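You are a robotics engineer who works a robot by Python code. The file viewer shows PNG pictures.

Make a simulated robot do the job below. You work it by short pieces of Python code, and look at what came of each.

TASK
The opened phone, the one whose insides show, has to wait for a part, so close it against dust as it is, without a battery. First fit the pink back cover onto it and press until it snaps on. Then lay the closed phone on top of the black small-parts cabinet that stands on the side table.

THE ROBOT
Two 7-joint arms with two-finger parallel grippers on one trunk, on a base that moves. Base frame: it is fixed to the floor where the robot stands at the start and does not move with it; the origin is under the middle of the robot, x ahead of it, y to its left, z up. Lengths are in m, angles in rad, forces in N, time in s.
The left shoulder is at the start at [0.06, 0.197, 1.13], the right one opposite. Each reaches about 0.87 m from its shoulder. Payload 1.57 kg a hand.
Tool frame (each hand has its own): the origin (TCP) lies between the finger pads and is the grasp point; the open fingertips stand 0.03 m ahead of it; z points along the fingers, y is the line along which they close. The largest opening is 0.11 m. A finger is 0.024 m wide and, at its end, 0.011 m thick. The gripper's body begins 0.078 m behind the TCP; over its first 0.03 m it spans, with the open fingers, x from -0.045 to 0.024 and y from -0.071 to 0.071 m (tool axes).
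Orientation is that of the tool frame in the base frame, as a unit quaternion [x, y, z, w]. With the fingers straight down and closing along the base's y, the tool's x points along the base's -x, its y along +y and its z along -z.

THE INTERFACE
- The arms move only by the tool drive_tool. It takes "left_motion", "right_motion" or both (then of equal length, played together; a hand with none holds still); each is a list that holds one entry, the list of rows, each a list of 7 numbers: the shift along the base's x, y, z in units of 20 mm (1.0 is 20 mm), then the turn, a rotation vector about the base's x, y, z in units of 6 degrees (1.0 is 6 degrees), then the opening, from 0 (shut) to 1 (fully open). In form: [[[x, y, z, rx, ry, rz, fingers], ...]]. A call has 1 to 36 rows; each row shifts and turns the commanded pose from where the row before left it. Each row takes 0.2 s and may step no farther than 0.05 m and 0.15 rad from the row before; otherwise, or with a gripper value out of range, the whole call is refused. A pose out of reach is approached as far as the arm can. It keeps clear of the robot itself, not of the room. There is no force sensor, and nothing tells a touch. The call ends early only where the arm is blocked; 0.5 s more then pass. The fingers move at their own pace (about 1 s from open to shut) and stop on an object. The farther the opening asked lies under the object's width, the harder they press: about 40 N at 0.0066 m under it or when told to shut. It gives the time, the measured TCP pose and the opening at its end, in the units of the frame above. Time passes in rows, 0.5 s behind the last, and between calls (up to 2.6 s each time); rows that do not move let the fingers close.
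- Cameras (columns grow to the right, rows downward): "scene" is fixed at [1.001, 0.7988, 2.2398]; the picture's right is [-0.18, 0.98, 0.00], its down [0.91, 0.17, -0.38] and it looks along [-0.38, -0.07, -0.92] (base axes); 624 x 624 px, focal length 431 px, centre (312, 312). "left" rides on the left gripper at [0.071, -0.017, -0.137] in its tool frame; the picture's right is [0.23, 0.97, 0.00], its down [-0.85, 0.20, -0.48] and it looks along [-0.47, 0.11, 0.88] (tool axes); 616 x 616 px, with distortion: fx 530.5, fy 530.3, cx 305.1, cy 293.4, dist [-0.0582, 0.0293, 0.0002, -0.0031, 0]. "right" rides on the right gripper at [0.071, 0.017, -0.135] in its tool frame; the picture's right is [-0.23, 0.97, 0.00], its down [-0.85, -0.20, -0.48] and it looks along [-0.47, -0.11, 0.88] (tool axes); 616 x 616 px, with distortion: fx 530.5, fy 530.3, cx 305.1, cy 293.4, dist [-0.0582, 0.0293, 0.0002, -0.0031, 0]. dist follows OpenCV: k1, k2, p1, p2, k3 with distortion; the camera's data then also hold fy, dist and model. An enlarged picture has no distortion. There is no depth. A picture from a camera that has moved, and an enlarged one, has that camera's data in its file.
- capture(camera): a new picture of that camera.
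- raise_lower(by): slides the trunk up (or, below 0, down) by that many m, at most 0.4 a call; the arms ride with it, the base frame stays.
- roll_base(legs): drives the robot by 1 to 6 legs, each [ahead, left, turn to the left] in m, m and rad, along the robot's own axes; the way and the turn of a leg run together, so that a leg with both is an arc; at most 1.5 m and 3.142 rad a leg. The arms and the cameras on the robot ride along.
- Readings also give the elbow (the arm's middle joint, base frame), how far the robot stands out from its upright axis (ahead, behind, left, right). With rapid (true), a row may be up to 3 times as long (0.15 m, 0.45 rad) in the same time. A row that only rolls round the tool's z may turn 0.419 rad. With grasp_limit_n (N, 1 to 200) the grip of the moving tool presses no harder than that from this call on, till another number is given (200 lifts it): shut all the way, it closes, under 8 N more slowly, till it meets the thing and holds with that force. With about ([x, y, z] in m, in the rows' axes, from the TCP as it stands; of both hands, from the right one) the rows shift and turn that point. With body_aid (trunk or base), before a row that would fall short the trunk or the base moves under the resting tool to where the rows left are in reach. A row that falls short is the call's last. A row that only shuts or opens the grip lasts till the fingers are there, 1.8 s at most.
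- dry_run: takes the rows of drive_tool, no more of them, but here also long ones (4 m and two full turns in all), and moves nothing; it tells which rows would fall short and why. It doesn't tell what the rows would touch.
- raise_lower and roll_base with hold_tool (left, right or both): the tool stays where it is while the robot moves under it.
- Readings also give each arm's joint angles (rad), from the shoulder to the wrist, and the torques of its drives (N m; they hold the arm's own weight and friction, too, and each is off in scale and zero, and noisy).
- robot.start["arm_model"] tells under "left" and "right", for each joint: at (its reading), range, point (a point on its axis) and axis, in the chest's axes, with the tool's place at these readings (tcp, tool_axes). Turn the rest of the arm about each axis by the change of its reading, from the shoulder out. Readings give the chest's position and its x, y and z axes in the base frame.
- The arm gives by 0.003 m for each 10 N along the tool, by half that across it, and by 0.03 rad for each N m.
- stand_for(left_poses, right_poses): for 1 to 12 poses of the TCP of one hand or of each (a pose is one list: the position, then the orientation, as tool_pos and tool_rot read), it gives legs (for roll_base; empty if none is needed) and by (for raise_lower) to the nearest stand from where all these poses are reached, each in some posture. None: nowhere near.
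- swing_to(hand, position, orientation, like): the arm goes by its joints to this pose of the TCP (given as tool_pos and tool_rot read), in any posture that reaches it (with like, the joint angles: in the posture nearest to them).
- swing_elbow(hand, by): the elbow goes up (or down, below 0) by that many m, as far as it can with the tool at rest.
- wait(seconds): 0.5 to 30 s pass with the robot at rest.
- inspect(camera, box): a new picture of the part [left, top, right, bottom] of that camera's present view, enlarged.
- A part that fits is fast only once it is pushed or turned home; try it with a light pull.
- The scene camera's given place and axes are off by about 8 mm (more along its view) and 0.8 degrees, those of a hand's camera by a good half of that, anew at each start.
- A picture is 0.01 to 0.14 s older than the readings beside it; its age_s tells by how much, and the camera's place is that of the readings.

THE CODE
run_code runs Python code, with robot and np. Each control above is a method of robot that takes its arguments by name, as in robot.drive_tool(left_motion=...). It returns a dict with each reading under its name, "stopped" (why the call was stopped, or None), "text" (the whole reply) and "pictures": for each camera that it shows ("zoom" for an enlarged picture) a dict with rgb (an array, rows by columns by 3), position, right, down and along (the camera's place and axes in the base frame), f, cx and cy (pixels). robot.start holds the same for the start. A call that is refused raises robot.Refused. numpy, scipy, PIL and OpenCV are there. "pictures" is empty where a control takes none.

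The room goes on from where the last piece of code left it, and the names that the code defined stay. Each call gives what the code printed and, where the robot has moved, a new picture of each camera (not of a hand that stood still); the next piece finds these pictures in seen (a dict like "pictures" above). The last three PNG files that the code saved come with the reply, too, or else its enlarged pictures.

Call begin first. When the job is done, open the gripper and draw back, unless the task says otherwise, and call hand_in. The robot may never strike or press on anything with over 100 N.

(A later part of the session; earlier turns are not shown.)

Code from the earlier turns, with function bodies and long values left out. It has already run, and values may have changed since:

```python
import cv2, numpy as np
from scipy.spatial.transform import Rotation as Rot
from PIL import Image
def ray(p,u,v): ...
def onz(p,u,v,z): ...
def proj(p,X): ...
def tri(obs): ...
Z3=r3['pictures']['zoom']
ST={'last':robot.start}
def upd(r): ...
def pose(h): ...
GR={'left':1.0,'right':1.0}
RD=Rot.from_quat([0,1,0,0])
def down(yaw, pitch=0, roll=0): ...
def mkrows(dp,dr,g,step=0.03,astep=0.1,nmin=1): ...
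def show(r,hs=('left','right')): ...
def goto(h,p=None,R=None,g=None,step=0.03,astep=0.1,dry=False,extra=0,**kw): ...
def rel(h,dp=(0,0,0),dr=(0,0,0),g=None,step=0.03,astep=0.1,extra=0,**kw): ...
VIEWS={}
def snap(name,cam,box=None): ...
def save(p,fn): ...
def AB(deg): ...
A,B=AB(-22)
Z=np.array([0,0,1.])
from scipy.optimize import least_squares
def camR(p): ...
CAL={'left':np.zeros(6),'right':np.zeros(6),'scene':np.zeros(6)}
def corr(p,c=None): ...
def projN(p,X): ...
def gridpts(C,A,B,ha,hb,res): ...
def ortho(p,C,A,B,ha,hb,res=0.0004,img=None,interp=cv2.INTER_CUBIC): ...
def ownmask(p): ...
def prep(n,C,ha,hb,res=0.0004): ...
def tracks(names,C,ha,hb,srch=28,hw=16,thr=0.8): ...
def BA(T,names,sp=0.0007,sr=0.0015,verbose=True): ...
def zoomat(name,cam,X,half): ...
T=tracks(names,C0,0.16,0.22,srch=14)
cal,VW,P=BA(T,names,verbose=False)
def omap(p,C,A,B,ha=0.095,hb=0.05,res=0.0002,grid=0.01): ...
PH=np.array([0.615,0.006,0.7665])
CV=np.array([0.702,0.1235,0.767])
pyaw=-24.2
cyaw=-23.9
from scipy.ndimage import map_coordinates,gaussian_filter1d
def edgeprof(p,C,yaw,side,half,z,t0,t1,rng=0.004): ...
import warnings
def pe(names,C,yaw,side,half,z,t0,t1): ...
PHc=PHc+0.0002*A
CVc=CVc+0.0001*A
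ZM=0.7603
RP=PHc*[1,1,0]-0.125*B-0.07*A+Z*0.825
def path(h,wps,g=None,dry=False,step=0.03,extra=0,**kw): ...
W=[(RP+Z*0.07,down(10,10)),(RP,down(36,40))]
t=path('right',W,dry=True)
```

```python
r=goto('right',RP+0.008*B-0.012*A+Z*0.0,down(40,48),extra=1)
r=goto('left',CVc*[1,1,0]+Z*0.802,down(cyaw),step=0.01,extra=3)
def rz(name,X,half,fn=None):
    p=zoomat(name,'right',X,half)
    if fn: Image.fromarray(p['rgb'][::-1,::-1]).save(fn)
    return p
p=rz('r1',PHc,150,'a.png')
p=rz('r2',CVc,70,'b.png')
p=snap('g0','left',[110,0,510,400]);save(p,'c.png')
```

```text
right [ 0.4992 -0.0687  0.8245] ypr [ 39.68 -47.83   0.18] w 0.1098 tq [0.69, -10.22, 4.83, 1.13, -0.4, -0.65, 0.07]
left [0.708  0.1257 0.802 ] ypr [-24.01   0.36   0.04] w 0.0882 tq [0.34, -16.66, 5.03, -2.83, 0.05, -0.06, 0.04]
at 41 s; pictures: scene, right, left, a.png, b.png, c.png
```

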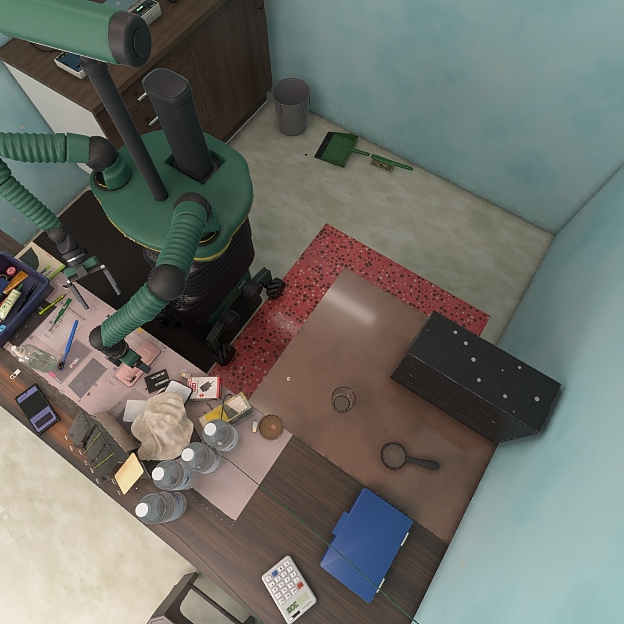

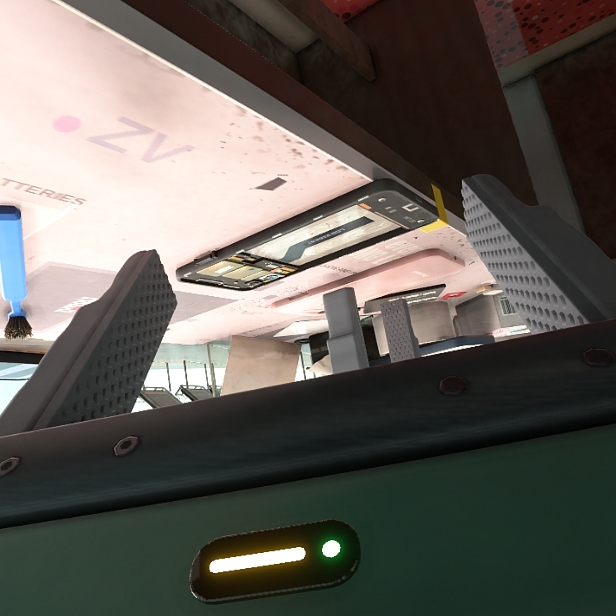

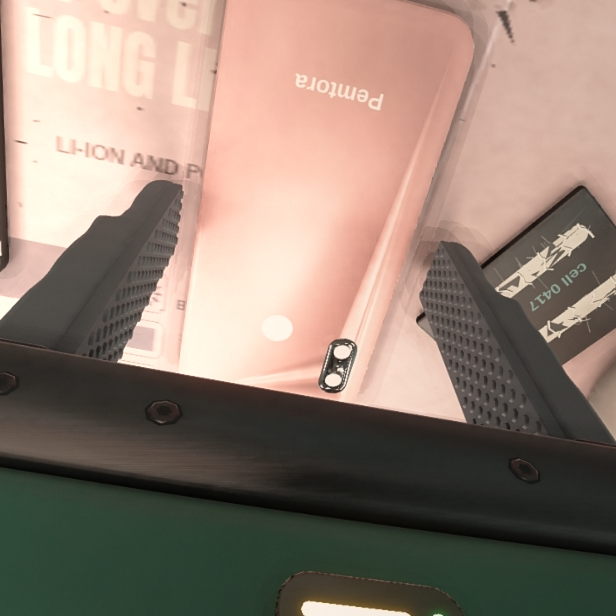

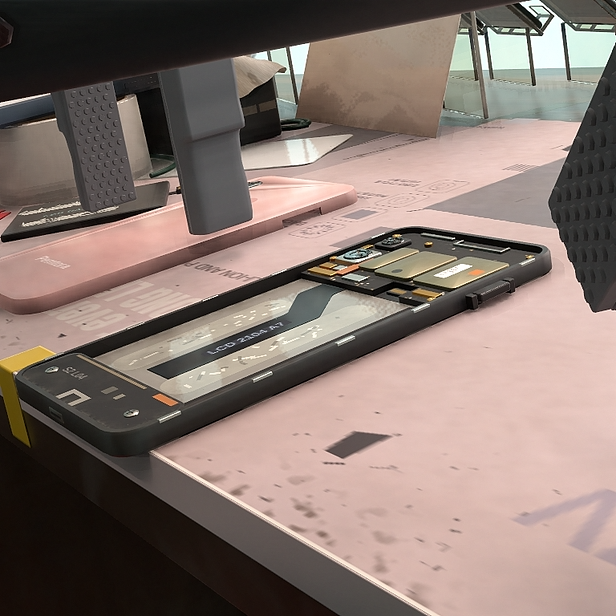

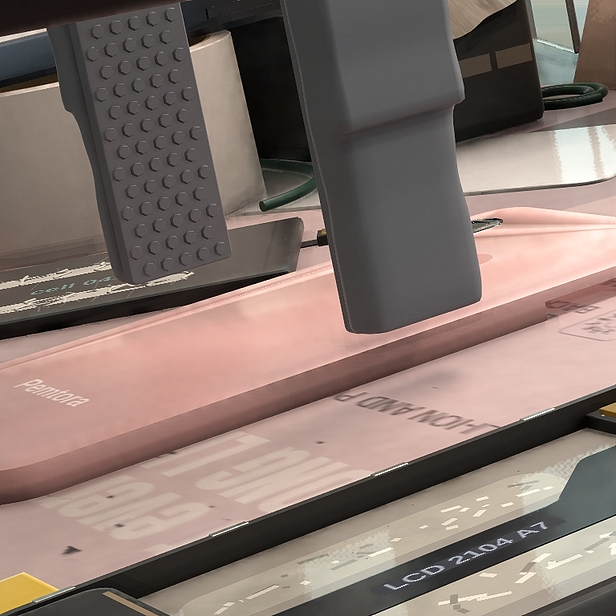

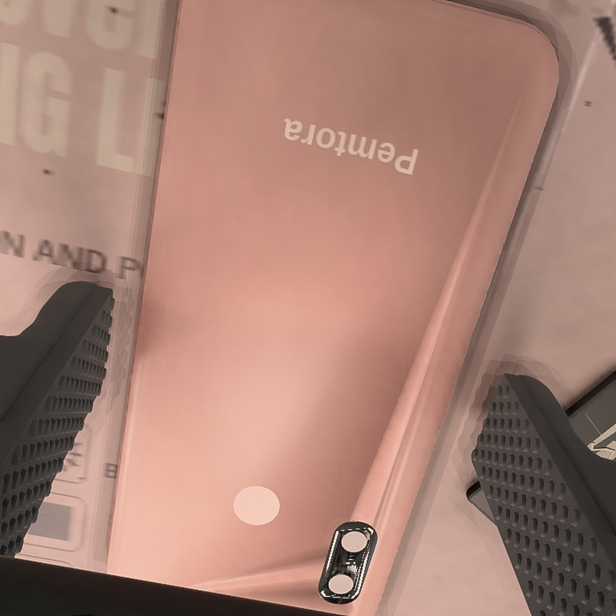

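```python
r=rel('left',(0,0,-0.007),step=0.004,extra=2)
p=rz('r3',CVc-0.02*B,60,'a.png')
r=rel('left',(0,0,-0.003),step=0.002,extra=2)
p=rz('r4',CVc-0.02*B,60,'b.png')
p=snap('g1','left',[110,0,510,400]);save(p,'c.png')
print(p['position'],corr(p)['position'])
```

```text
left [0.7086 0.1268 0.7934] ypr [-24.01   0.47   0.02] w 0.0882 tq [0.14, -16.46, 5.14, -2.38, 0.01, 0.01, 0.04]
left [0.7088 0.1275 0.7921] ypr [-24.13   0.36   0.04] w 0.0882 tq [0.25, -16.23, 5.11, -2.83, 0.04, -0.07, 0.01]
[0.638  0.14   0.9287] [0.6366 0.1399 0.9321]
at 42 s; pictures: scene, left, a.png, b.png, c.png
```

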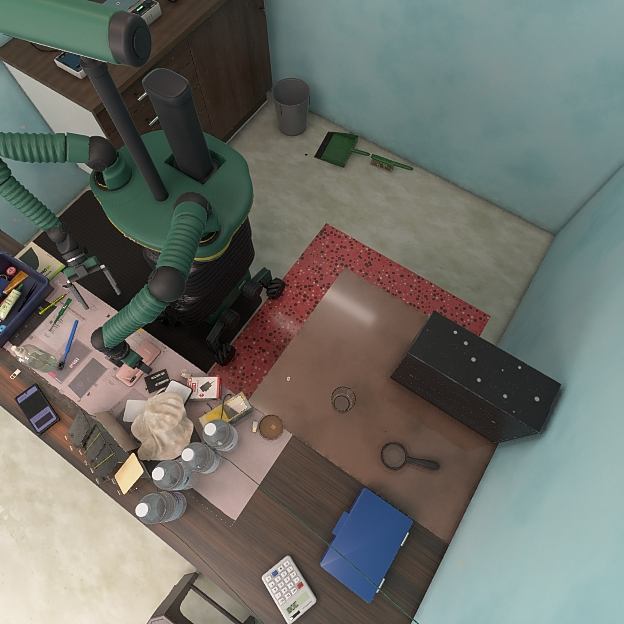

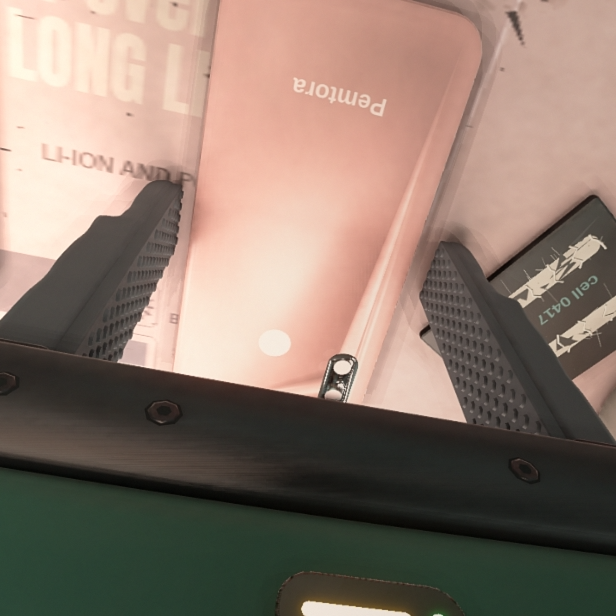

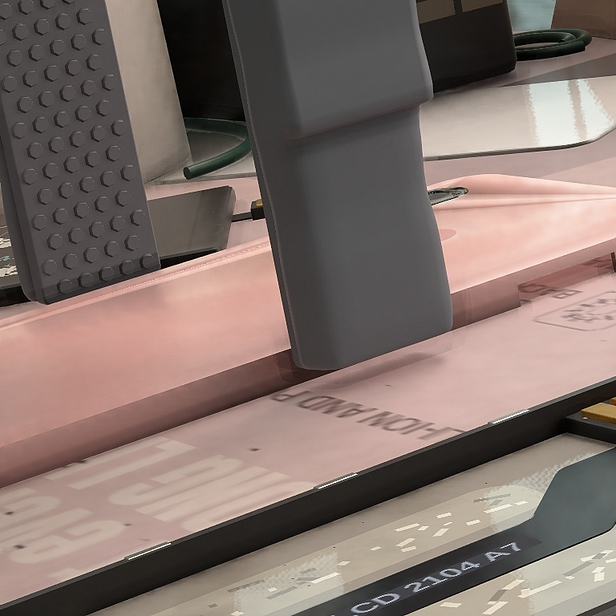

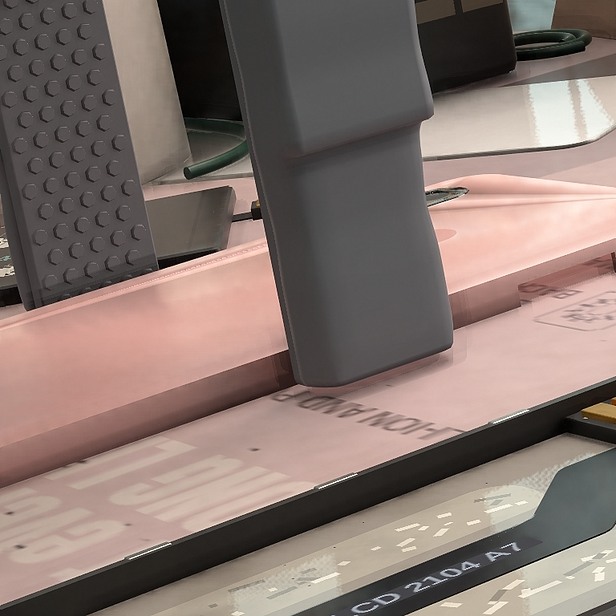

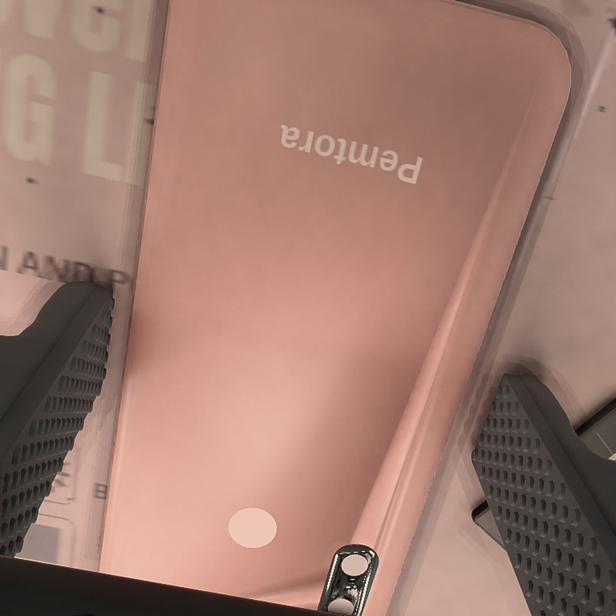

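```python
def gray(p):
    if 'g' not in p: p['g']=cv2.cvtColor(p['rgb'],cv2.COLOR_RGB2GRAY).astype(np.float32)
    return p['g']
def patch(p,X,a,b,n,res):
    k=np.arange(-n,n+1)*res
    G=X+k[:,None,None]*a+k[None,:,None]*b
    uv=projN(p,G.reshape(-1,3)).reshape(2*n+1,2*n+1,2).astype(np.float32)
    ok=uv.min()>=0 and uv.max()<p['rgb'].shape[0]-1
    return cv2.remap(gray(p),uv[...,0],uv[...,1],cv2.INTER_CUBIC,borderMode=cv2.BORDER_REPLICATE),ok
def match(ref,X,p,X2,a2=None,b2=None,n=16,s=12,res=0.0003,thr=0.85):
    a2=A if a2 is None else a2;b2=B if b2 is None else b2
    t,ok=patch(ref,X,A,B,n,res);_,ok2=patch(p,X2,a2,b2,n,res)
    if not(ok and ok2):return None
    im,_=patch(p,X2,a2,b2,n+s,res)
    t=cv2.GaussianBlur(t,(0,0),1);im=cv2.GaussianBlur(im,(0,0),1)
    S=cv2.matchTemplate(im,t,cv2.TM_CCOEFF_NORMED);j,i=np.unravel_index(S.argmax(),S.shape)
    if S[j,i]<thr or min(i,j)==0 or max(i,j)==2*s:return None
    dx=0.5*(S[j,i-1]-S[j,i+1])/(S[j,i-1]-2*S[j,i]+S[j,i+1]);dy=0.5*(S[j-1,i]-S[j+1,i])/(S[j-1,i]-2*S[j,i]+S[j+1,i])
    return projN(p,X2+(j-s+dy)*res*a2+(i-s+dx)*res*b2)[0]
def inrect(X,C,yaw,ha,hb):
    a,b=AB(yaw);return abs((X-C)@a)<ha and abs((X-C)@b)<hb
PREF=['p3z','c3z','c4z','p1z','c3','p3','m3','c4','c1','p1','m2','m4']
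def refof(t):
    for n in PREF:
        if n in t[1]: return n
MAT=[(P[i],refof(t)) for i,t in enumerate(T) if abs(P[i][2]-ZM)<0.0004 and len(t[1])>=4 and refof(t) and not inrect(P[i],CVc,cyaw,0.086,0.045) and not inrect(P[i],PHc,pyaw,0.084,0.043)]
PHP=[(P[i],refof(t)) for i,t in enumerate(T) if len(t[1])>=5 and refof(t) and inrect(P[i],PHc,pyaw,0.072,0.031)]
CVP=[(P[i],refof(t)) for i,t in enumerate(T) if len(t[1])>=5 and refof(t) and inrect(P[i],CVc,cyaw,0.065,0.032) and abs(P[i][2]-0.767)<0.0006]
print(len(MAT),len(PHP),len(CVP))
def locate(ps,pts,s=12,sp=0.001,sr=0.003,verbose=True,thr=0.85):
    c0=CAL[ps[0]['cam']];x=np.zeros(6)
    for it in range(2):
        M=[]
        for p in ps:
            gray(p);q=corr(p,c0+x);m=[]
            for X,n in pts:
                uv=match(VW[n],X,q,X,s=s if it==0 else 5,thr=thr)
                if uv is not None:m.append(np.r_[X,uv])
            M.append(np.array(m).reshape(-1,5))
        def f(x):
            r=[x/np.array([sp]*3+[sr]*3)]
            for p,m in zip(ps,M):
                if len(m):
                    e=((projN(corr(p,c0+x),m[:,:3])-m[:,3:])/(0.4*max(1,p['f']/800))).ravel();r.append(np.sign(e)*np.sqrt(4*np.log1p(e*e/4)))
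            return np.concatenate(r)
        so=least_squares(f,x,x_scale=0.001);x=so.x
    if verbose: print('located',[len(m) for m in M],x,'rms',np.sqrt(np.mean(so.fun[6:]**2)).round(2))
    return [corr(p,c0+x) for p in ps]
# camera in tool frame (mean over the views)
nm=[n for n in VIEWS if VIEWS[n]['cam']=='left' and not n.endswith(('z','n','f'))]
CT=np.mean([VIEWS[n]['tR'].inv().apply(corr(VIEWS[n])['position']-VIEWS[n]['tp']) for n in nm],0)
CR=Rot.concatenate([VIEWS[n]['tR'].inv()*Rot.from_matrix(camR(corr(VIEWS[n]))) for n in nm]).mean()
def toolfrom(q):
    R=Rot.from_matrix(camR(q))*CR.inv();return q['position']-R.apply(CT),R
def rep(X,R,C,yaw):
    a,b=AB(yaw);e=(Rot.from_euler('z',yaw,degrees=True).inv()*R).as_euler('ZYX',degrees=True)
    return 'da %.2f db %.2f z %.4f  ypr %s'%((X-C)@a*1000,(X-C)@b*1000,X[2],e.round(2))
print(CT)
q=locate([snap('g1f','left'),VIEWS['g1']],MAT+CVP)
tp,tR=toolfrom(q[0]);print(rep(tp,tR*RD.inv(),CVc,cyaw));tp,tR=pose('left');print(rep(tp,tR*RD.inv(),CVc,cyaw))
for u,v in [(113,290),(505,374),(472,455)]:
    X=onz(q[1],u,v,0.7622);print(rep(X,Rot.identity(),CVc,cyaw))
```

```text
204 173 19
[ 0.0714 -0.0176 -0.1401]
located [50, 24] [-0.0004  0.0003  0.0006 -0.0026 -0.0012 -0.0001] rms 0.87
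da -0.92 db 1.49 z 0.7913  ypr [-0.12  0.31 -0.01]
da -1.17 db 2.32 z 0.7921  ypr [-0.23  0.36  0.04]
da -11.25 db -43.07 z 0.7622  ypr [23.9  0.   0. ]
da -10.88 db 47.00 z 0.7622  ypr [23.9  0.   0. ]
da 11.06 db 46.40 z 0.7622  ypr [23.9  0.   0. ]
at 42 s; pictures: none, as the robot has not moved
```

```python
a_,b_=AB(cyaw)
r=rel('left',-0.0016*b_+0.0008*a_-0.0002*Z,extra=2)
r=rel('left',g=0.0,extra=4,grasp_limit_n=10)
def lloc(tag,pts,C,yaw,**kw):
    q=locate([snap(tag+'f','left'),snap(tag+'a','left',[0,0,308,308]),snap(tag+'b','left',[308,0,616,308]),snap(tag,'left',[110,0,510,400])],pts,**kw)
    tp,tR=toolfrom(q[0]);print('vis ',rep(tp,tR*RD.inv(),C,yaw));tp2,tR2=pose('left');print('read',rep(tp2,tR2*RD.inv(),C,yaw))
    return q
q=lloc('g2',MAT,CVc,cyaw)
save(VIEWS['g2'],'c.png')
p=rz('r5',CVc-0.02*B,60,'b.png')
```

```text
left [0.7087 0.1232 0.7905] ypr [-24.01   0.36   0.04] w 0.0882 tq [0.49, -16.88, 5.11, -2.54, -0.01, -0.01, 0.03]
left [0.707  0.1248 0.7917] ypr [-24.01   0.38  -0.43] w 0.0767 tq [0.17, -16.28, 5.32, -3.16, 0.03, -0.09, 0.02]
located [37, 34, 1, 15] [-0.0003  0.0006  0.0008 -0.0016 -0.0008 -0.0022] rms 0.97
vis  da 0.12 db -0.54 z 0.7918  ypr [-0.08  0.21 -0.37]
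read da -1.72 db -0.88 z 0.7917  ypr [-0.11  0.38 -0.43]
at 45 s; pictures: scene, left, c.png, b.png
```

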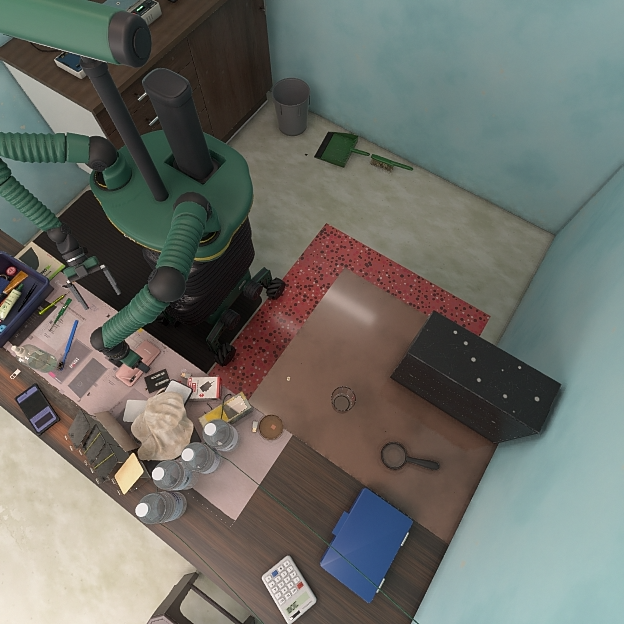

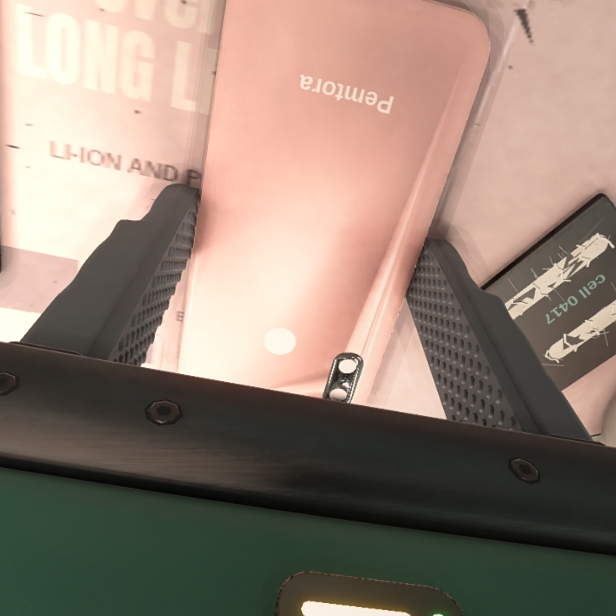

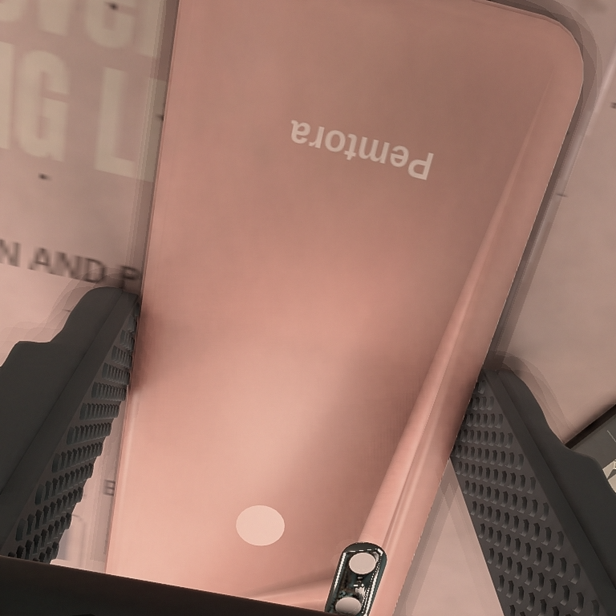

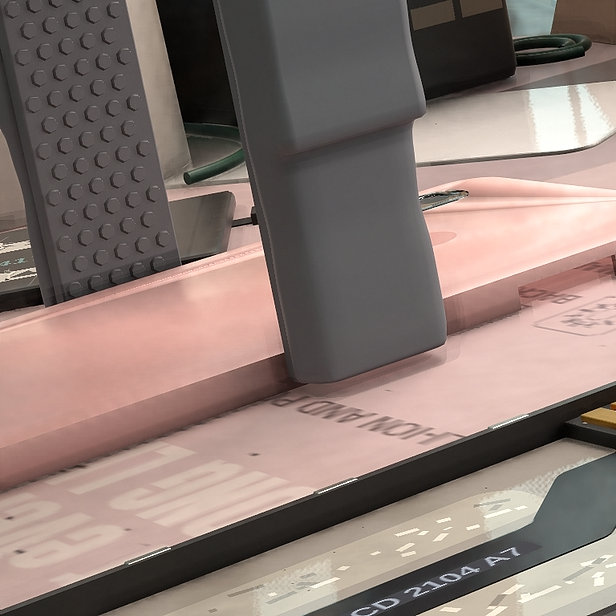

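```python
Qg=q
def coverfit(qs,C0_,R0_,verbose=True,free=(0,1,2,3,4,5)):
    # pose of the cover (centre of top, rotation from its first lying pose) from logo etc. and side edges
    x=np.zeros(6)
    for it in range(2):
        Cc=C0_+x[:3];Rc=Rot.from_rotvec(x[3:])*R0_;M=[]
        for p in qs:
            m=[]
            for X,n in CVP:
                if (X-CVc)@A>0: continue
                uv=match(VW[n],X,p,Cc+Rc.apply(X-CVc),Rc.apply(A),Rc.apply(B),s=8)
                if uv is not None:m.append(np.r_[X-CVc,uv])
            M.append(np.array(m).reshape(-1,5))
        def f(x):
            Cc=C0_+x[:3];Rc=Rot.from_rotvec(x[3:])*R0_
            r=[x/np.array([.002,.002,.0005,.005,.005,.01])]
            for p,m in zip(qs,M):
                if len(m): r.append(((projN(p,Cc+Rc.apply(m[:,:3]))-m[:,3:])/0.5).ravel())
            return np.concatenate(r)
        x=least_squares(f,x,x_scale=0.001,loss='soft_l1').x
    if verbose: print('coverfit',[len(m) for m in M],x)
    return C0_+x[:3],Rot.from_rotvec(x[3:])*R0_
Cc,Rc=coverfit(Qg[1:],CVc,Rot.identity())
for sd in 'LR':
    for t0,t1 in [(-0.06,-0.035),(0.025,0.04)]:
        print(sd,t0,edgeprof(Qg[3],CVc,cyaw,sd,0.0379,0.766,t0,t1))
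print(edgeprof(Qg[2],CVc,cyaw,'near',0.079,0.766,0.015,0.026))
r=rel('left',(0,0,0.025),step=0.006,extra=2)
q=lloc('g3',MAT,CVc,cyaw)
g2,g3=VIEWS['g2']['rgb'],VIEWS['g3']['rgb']
Image.fromarray(np.dstack([g2[...,1],g3[...,1],g3[...,1]])).save('a.png')
p=rz('r6',CVc+0.02*Z,110,'b.png')
```

```text
coverfit [0, 7, 9] [-0.0003 -0.0003  0.0005  0.0013  0.0014 -0.    ]
L -0.06 ([(np.float64(37.8), np.float64(12.9)), (np.float64(39.15), np.float64(4.2)), (np.float64(39.45), np.float64(4.4))], np.float64(-0.331))
L 0.025 ([(np.float64(37.75), np.float64(5.2)), (np.float64(39.45), np.float64(1.4)), (np.float64(39.9), np.float64(2.5))], np.float64(-0.331))
R -0.06 ([(np.float64(38.45), np.float64(3.6)), (np.float64(39.0), np.float64(9.8)), (np.float64(39.45), np.float64(4.1)), (np.float64(41.2), np.float64(2.9))], np.float64(-0.125))
R 0.025 ([(np.float64(37.55), np.float64(2.4)), (np.float64(38.5), np.float64(6.7)), (np.float64(39.1), np.float64(6.9)), (np.float64(39.65), np.float64(4.1))], np.float64(-0.125))
([(np.float64(79.15), np.float64(4.7)), (np.float64(79.9), np.float64(13.6)), (np.float64(81.0), np.float64(4.1)), (np.float64(81.95), np.float64(4.6))], np.float64(-0.05))
left [0.7078 0.1246 0.8167] ypr [-24.01   0.22  -0.05] w 0.0621 tq [0.3, -16.17, 5.01, -3.2, 0.0, -0.12, 0.05]
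located [45, 40, 1, 22] [ 0.0007  0.0006  0.0011 -0.0008 -0.001   0.001 ] rms 1.25
vis  da -0.13 db -0.90 z 0.8166  ypr [-0.03  0.07 -0.15]
read da -0.91 db -0.74 z 0.8167  ypr [-0.11  0.22 -0.05]
at 50 s; pictures: scene, left, a.png, b.png
```

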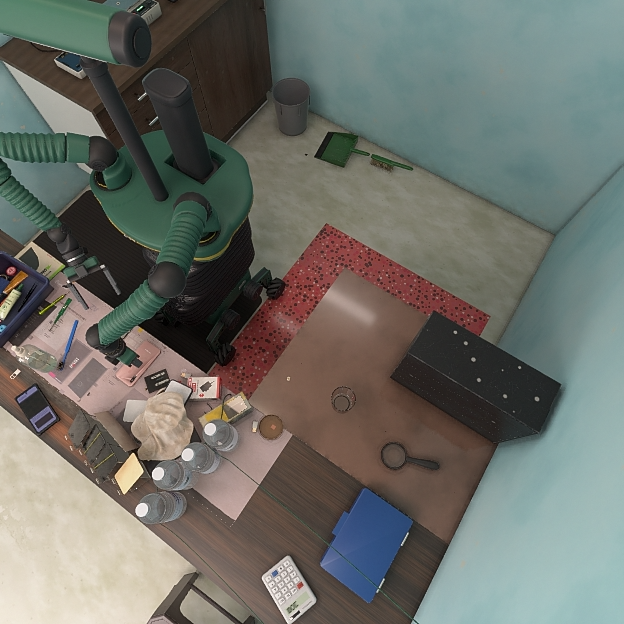

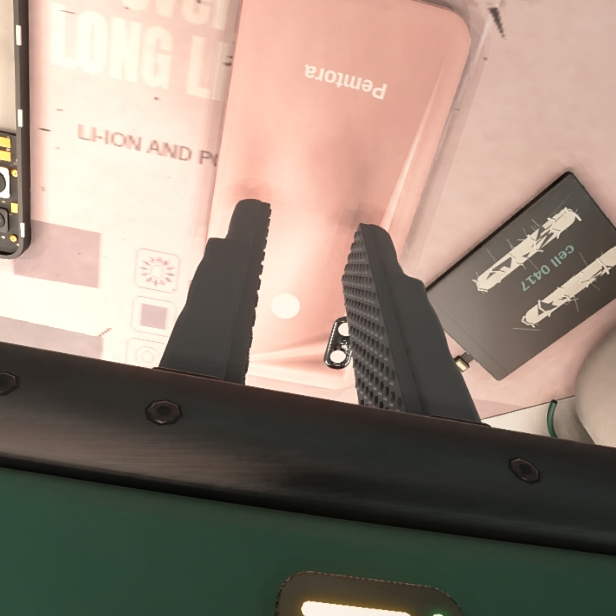

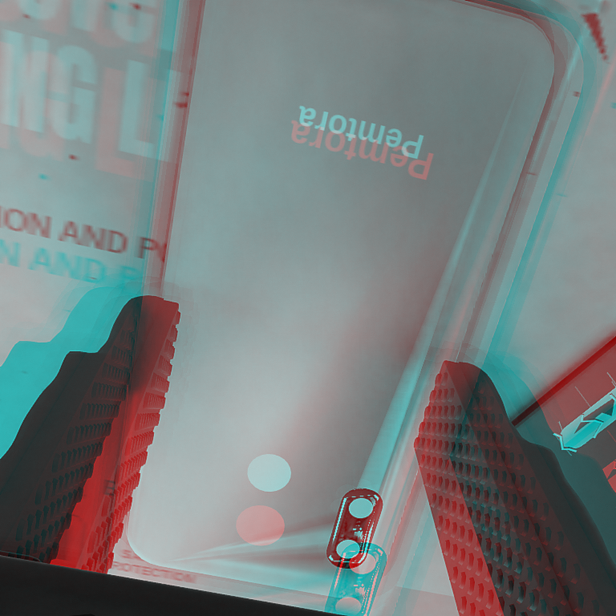

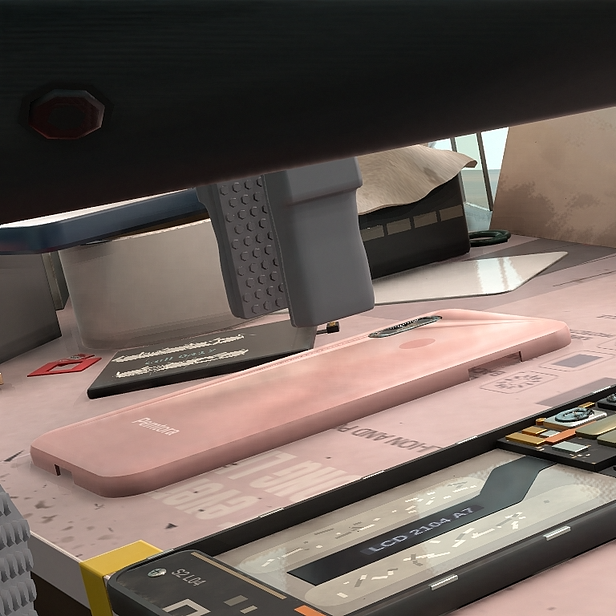

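```python
r=upd(robot.wait(seconds=0.5));print(r['clock'],r['left_grip_width'])
r=rel('left',g=0.088/0.11,extra=1);print(r['clock'])
q=lloc('g4',MAT,CVc,cyaw)
Cc,Rc=coverfit(q[1:],CVc,Rot.identity())
print(rep(Cc,Rc*Rot.from_euler('z',cyaw,degrees=True),CVc,cyaw))
for sd in 'LR':
    for t0,t1 in [(-0.06,-0.035),(0.03,0.045)]:
        print(sd,t0,np.array(edgeprof(q[3],CVc,cyaw,sd,0.0379,0.766,t0,t1)[0]).tolist())
p=rz('r7',CVc+0.025*Z,52,'b.png')
p=snap('ft','left',[130,150,233,253]);save(p,'a.png')
```

```text
52.0 0.0
left [0.7083 0.1245 0.8149] ypr [-24.01   0.36   0.04] w 0.0874 tq [0.15, -15.81, 5.31, -3.14, 0.03, -0.02, 0.01]
53.1
located [48, 37, 1, 33] [-0.0001  0.0002  0.0005  0.001  -0.0014 -0.    ] rms 0.93
vis  da 0.15 db -0.56 z 0.8159  ypr [-0.05  0.28  0.  ]
read da -0.41 db -0.63 z 0.8149  ypr [-0.11  0.36  0.04]
coverfit [0, 7, 9] [-0.0001  0.001   0.0001  0.0001  0.0003 -0.0016]
da -0.47 db 0.91 z 0.7671  ypr [-0.09  0.02 -0.  ]
L -0.06 [[39.0, 9.9], [40.45, 3.1]]
L 0.03 [[38.75, 5.2], [40.65, 1.4], [41.3, 2.5]]
R -0.06 [[37.0, 9.6], [37.55, 2.5], [38.15, 3.5], [40.0, 3.0]]
R 0.03 [[36.3, 2.6], [37.15, 8.8], [37.75, 3.5], [38.45, 3.4], [41.75, 2.7]]
at 53 s; pictures: scene, left, b.png, a.png
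```

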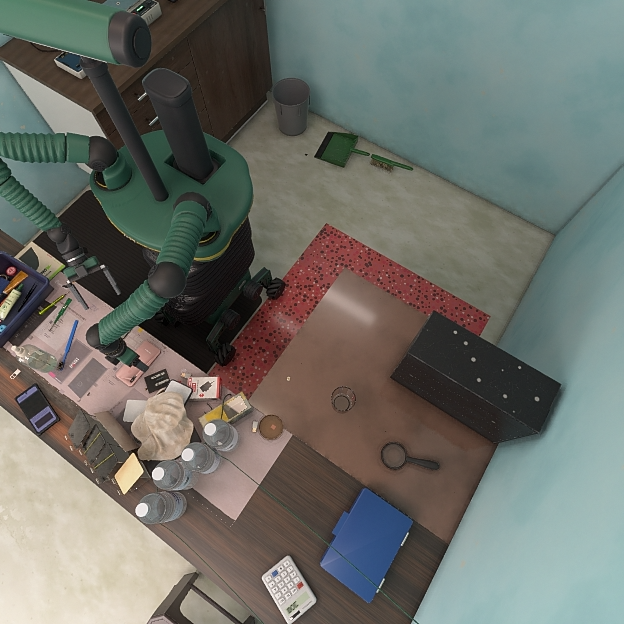

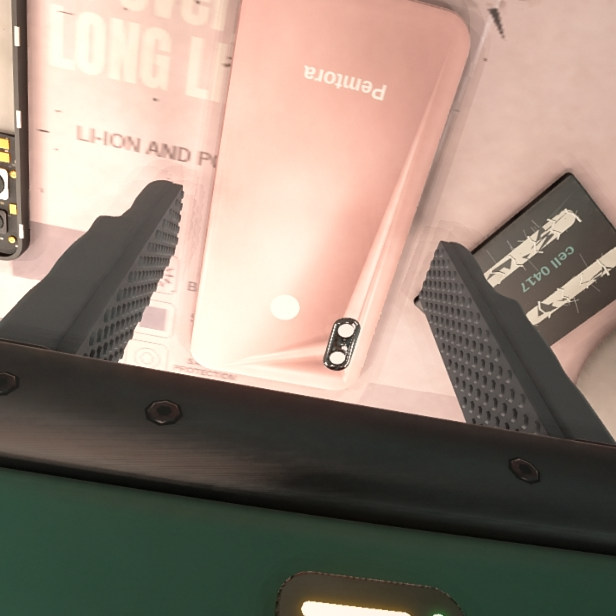

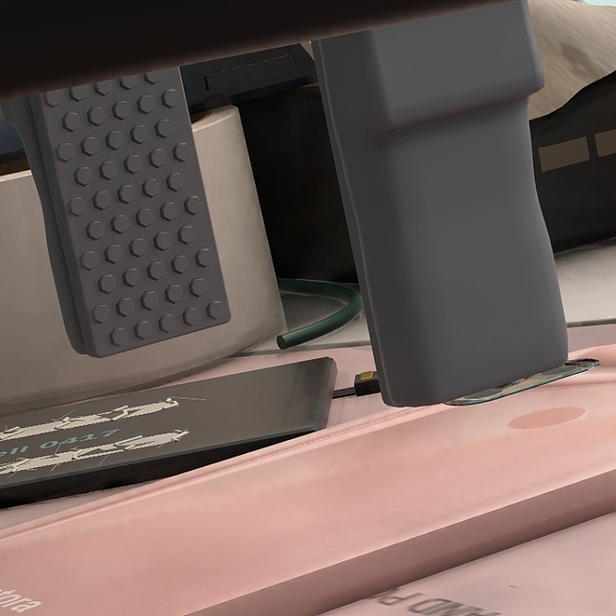

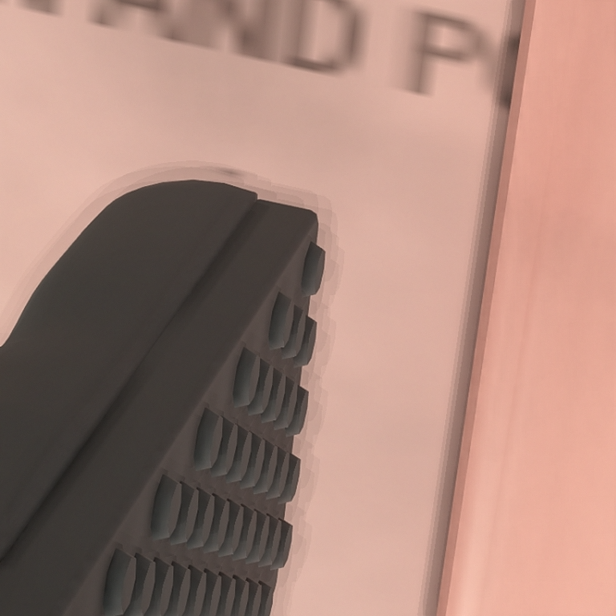

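```python
CV2=Cc.copy();CV2[2]=0.767;cyaw2=cyaw-0.09
def vis(tag,C,yaw,pts=None):
    q=lloc(tag,MAT if pts is None else pts,C,yaw);tp,tR=toolfrom(q[0]);ST['vp'],ST['vR']=tp,tR;return q
def vmove(p,R,**kw):
    return rel('left',np.array(p)-ST['vp'],np.degrees((R*ST['vR'].inv()).as_rotvec()),**kw)
ST['vp'],ST['vR']=toolfrom(q[0])
vmove(CV2*[1,1,0]+Z*0.7915,down(cyaw2),step=0.006,extra=3)
q=vis('g5',CV2,cyaw2)
p=rz('r8',CVc-0.03*B,52,'a.png')
for i in range(2):
    vmove(CV2*[1,1,0]+Z*(ST['vp'][2]-0.001),down(cyaw2),extra=3)
    q=vis('g5',CV2,cyaw2)
    p=rz('r8',CVc-0.03*B,52,'bc'[i]+'.png')
```

```text
left [0.7103 0.1247 0.7921] ypr [-24.01   0.36   0.04] w 0.0874 tq [0.25, -16.73, 5.37, -2.68, 0.01, -0.04, 0.03]
located [38, 33, 1, 12] [-0.0008  0.0001  0.0002  0.0009 -0.003  -0.0006] rms 0.99
vis  da 0.39 db -0.39 z 0.7917  ypr [ 0.03  0.3  -0.02]
read da 1.81 db -0.54 z 0.7921  ypr [-0.02  0.36  0.04]
left [0.7088 0.126  0.7895] ypr [-24.01  -0.27  -0.18] w 0.0874 tq [0.29, -15.91, 5.03, -2.87, 0.0, -0.1, 0.03]
located [38, 33, 1, 12] [ 0.0001  0.0015  0.0004  0.0012 -0.0016 -0.0007] rms 1.1
vis  da -0.09 db 0.63 z 0.7903  ypr [ 0.02 -0.32 -0.18]
read da -0.09 db 0.04 z 0.7895  ypr [-0.02 -0.27 -0.18]
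left [0.7086 0.1256 0.7892] ypr [-24.01  -0.36  -0.04] w 0.0874 tq [0.04, -15.85, 5.28, -2.75, 0.02, -0.01, 0.03]
located [39, 33, 1, 12] [-0.0001  0.0015  0.0002  0.0004 -0.001   0.0006] rms 1.02
vis  da -0.10 db 0.11 z 0.7901  ypr [-0.02 -0.32 -0.05]
read da -0.11 db -0.41 z 0.7892  ypr [-0.02 -0.36 -0.04]
at 57 s; pictures: scene, left, a.png, b.png, c.png
```

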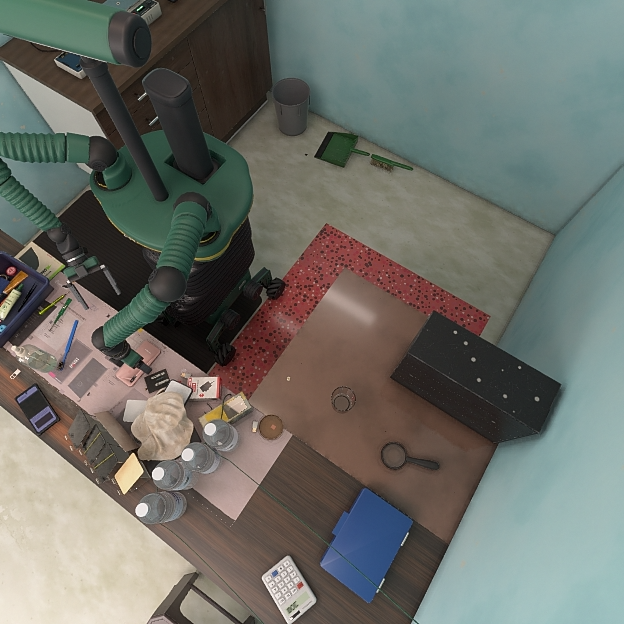

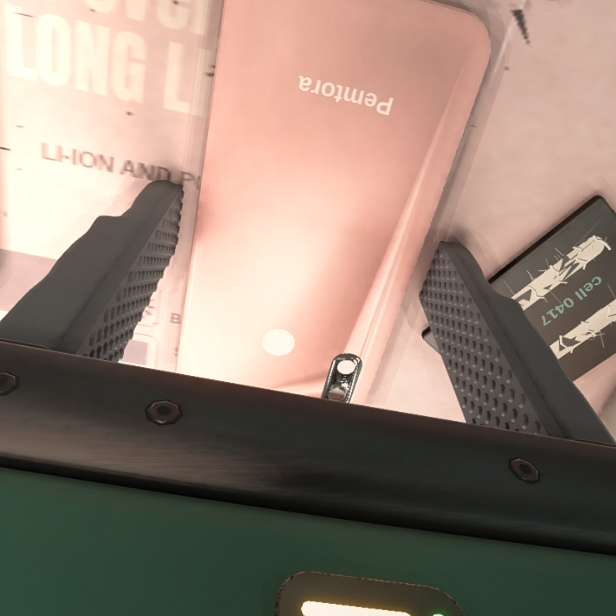

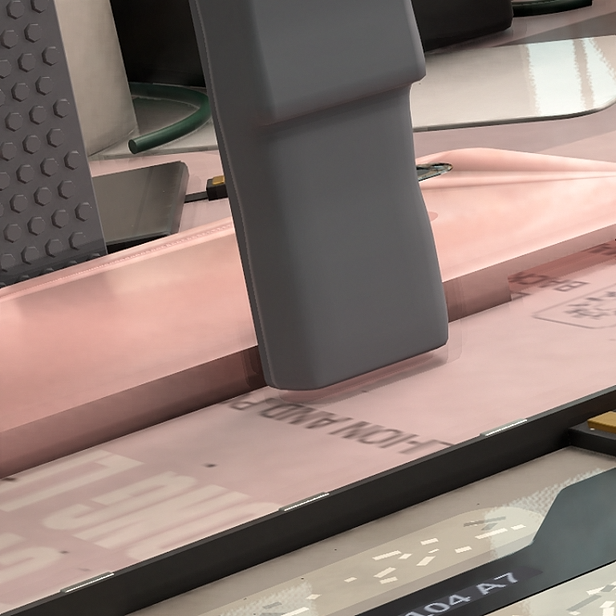

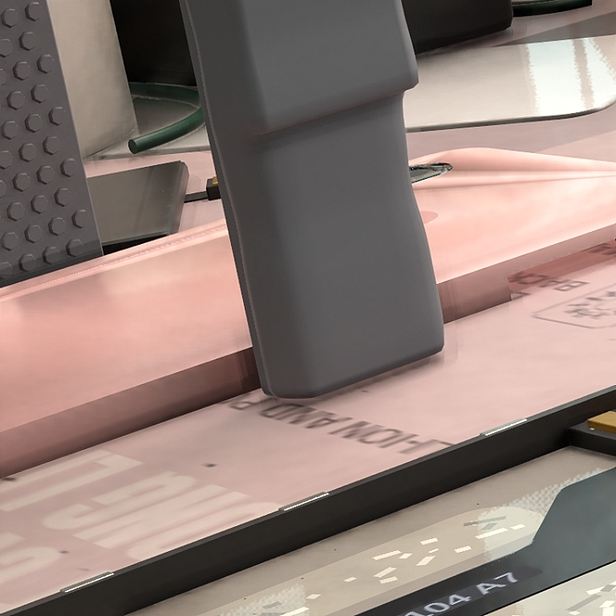

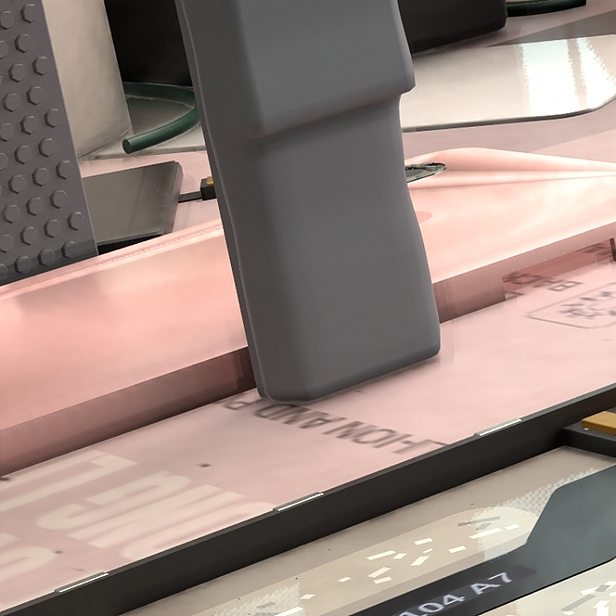

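```python
r=rel('left',(0,0,0.0005),extra=1)
r=rel('left',g=0.0,extra=5,grasp_limit_n=15)
for i in range(2):
    r=upd(robot.wait(seconds=0.7));print(r['clock'],r['left_grip_width'])
q=vis('g6',CV2,cyaw2);Qg=q
Cg,Rg=coverfit(q[1:],CV2,Rot.from_euler('z',-0.09,degrees=True))
print(rep(Cg,Rg*Rot.from_euler('z',cyaw,degrees=True),CV2,cyaw2))
p=rz('r8',CVc-0.03*B,52,'a.png')
p=snap('ft','left',[140,150,243,253]);save(p,'b.png')
p=snap('ft','left',[370,210,473,313]);save(p,'c.png')
```

```text
left [0.7086 0.1256 0.7892] ypr [-24.01  -0.36  -0.04] w 0.0874 tq [-0.05, -15.74, 5.14, -2.77, 0.03, 0.0, 0.03]
left [0.709  0.1258 0.7892] ypr [-23.9   -0.11   0.02] w 0.0768 tq [-0.22, -16.4, 4.89, -2.63, 0.05, -0.13, 0.03]
60.4 0.0768
61.1 0.0768
located [36, 33, 1, 11] [ 0.0011 -0.0002  0.     -0.0025 -0.0004  0.0004] rms 1.03
vis  da 0.70 db 0.34 z 0.7902  ypr [ 0.03 -0.07 -0.04]
read da 0.83 db -0.54 z 0.7900  ypr [0.09 0.   0.  ]
coverfit [0, 7, 9] [0.0008 0.0003 0.0002 0.0005 0.0008 0.    ]
da 0.55 db 0.61 z 0.7672  ypr [0.   0.05 0.01]
at 61 s; pictures: scene, left, a.png, b.png, c.png
```

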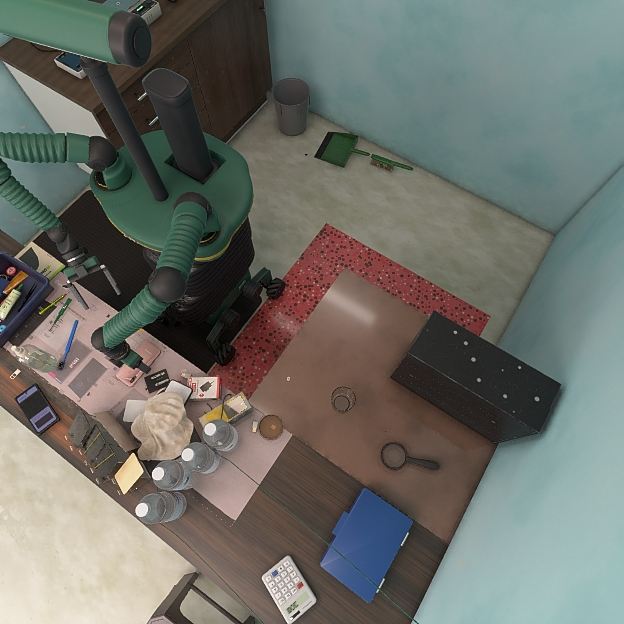

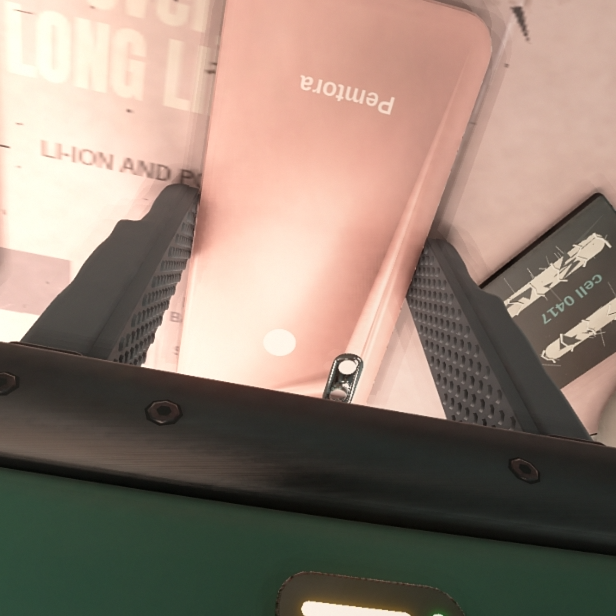

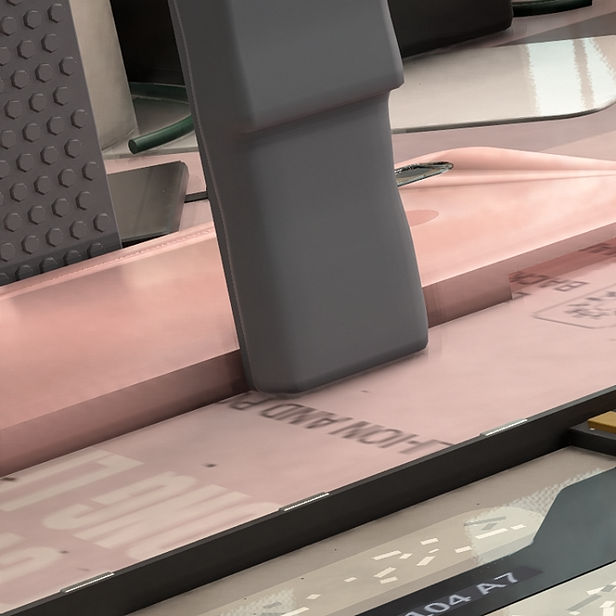

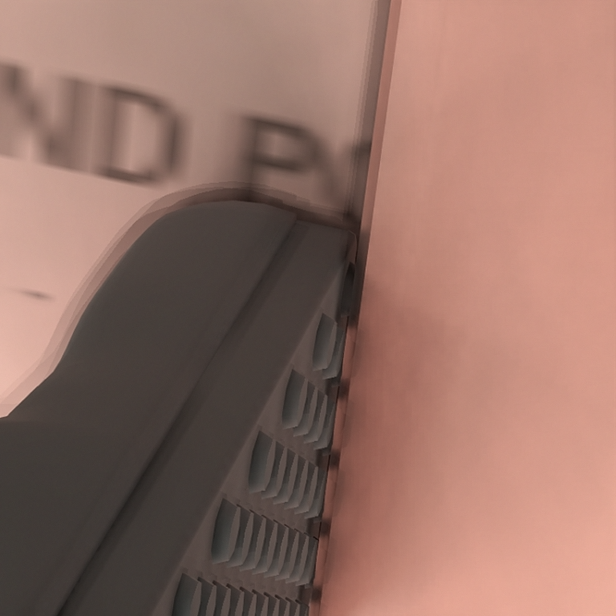

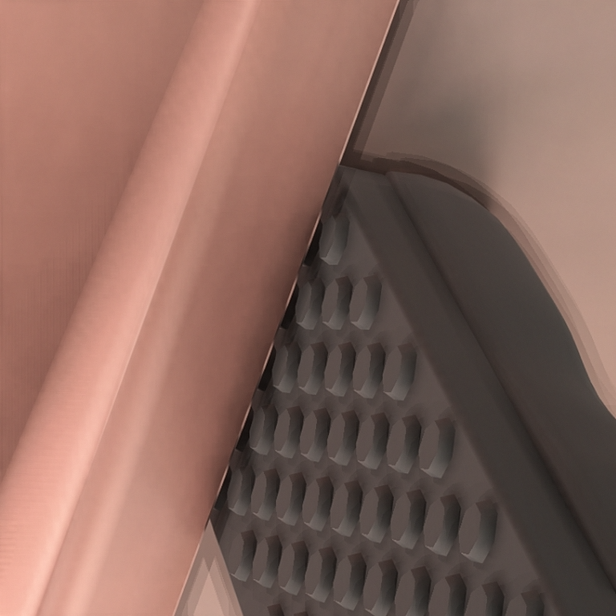

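```python
r=rel('left',(0,0,0.004),step=0.001,extra=2)
q=vis('g7',CV2,cyaw2)
g2,g3=VIEWS['g6']['rgb'],VIEWS['g7']['rgb']
Image.fromarray(np.dstack([g2[...,1],g3[...,1],g3[...,1]])).save('a.png')
p=rz('r6',CVc,110,'b.png')
r=upd(robot.wait(seconds=1));print(r['clock'],r['left_grip_width'])
```

```text
left [0.7081 0.1257 0.7948] ypr [-23.9    0.02   0.11] w 0.0768 tq [-0.12, -15.76, 5.13, -3.0, 0.02, -0.06, 0.01]
located [36, 34, 1, 11] [-0.0002 -0.0002  0.0017 -0.0017 -0.0008 -0.0013] rms 0.95
vis  da 0.33 db -0.37 z 0.7941  ypr [-0.01  0.    0.03]
read da -0.61 db -0.52 z 0.7948  ypr [0.09 0.02 0.11]
63.3 0.0768
at 63 s; pictures: scene, left, a.png, b.png
```

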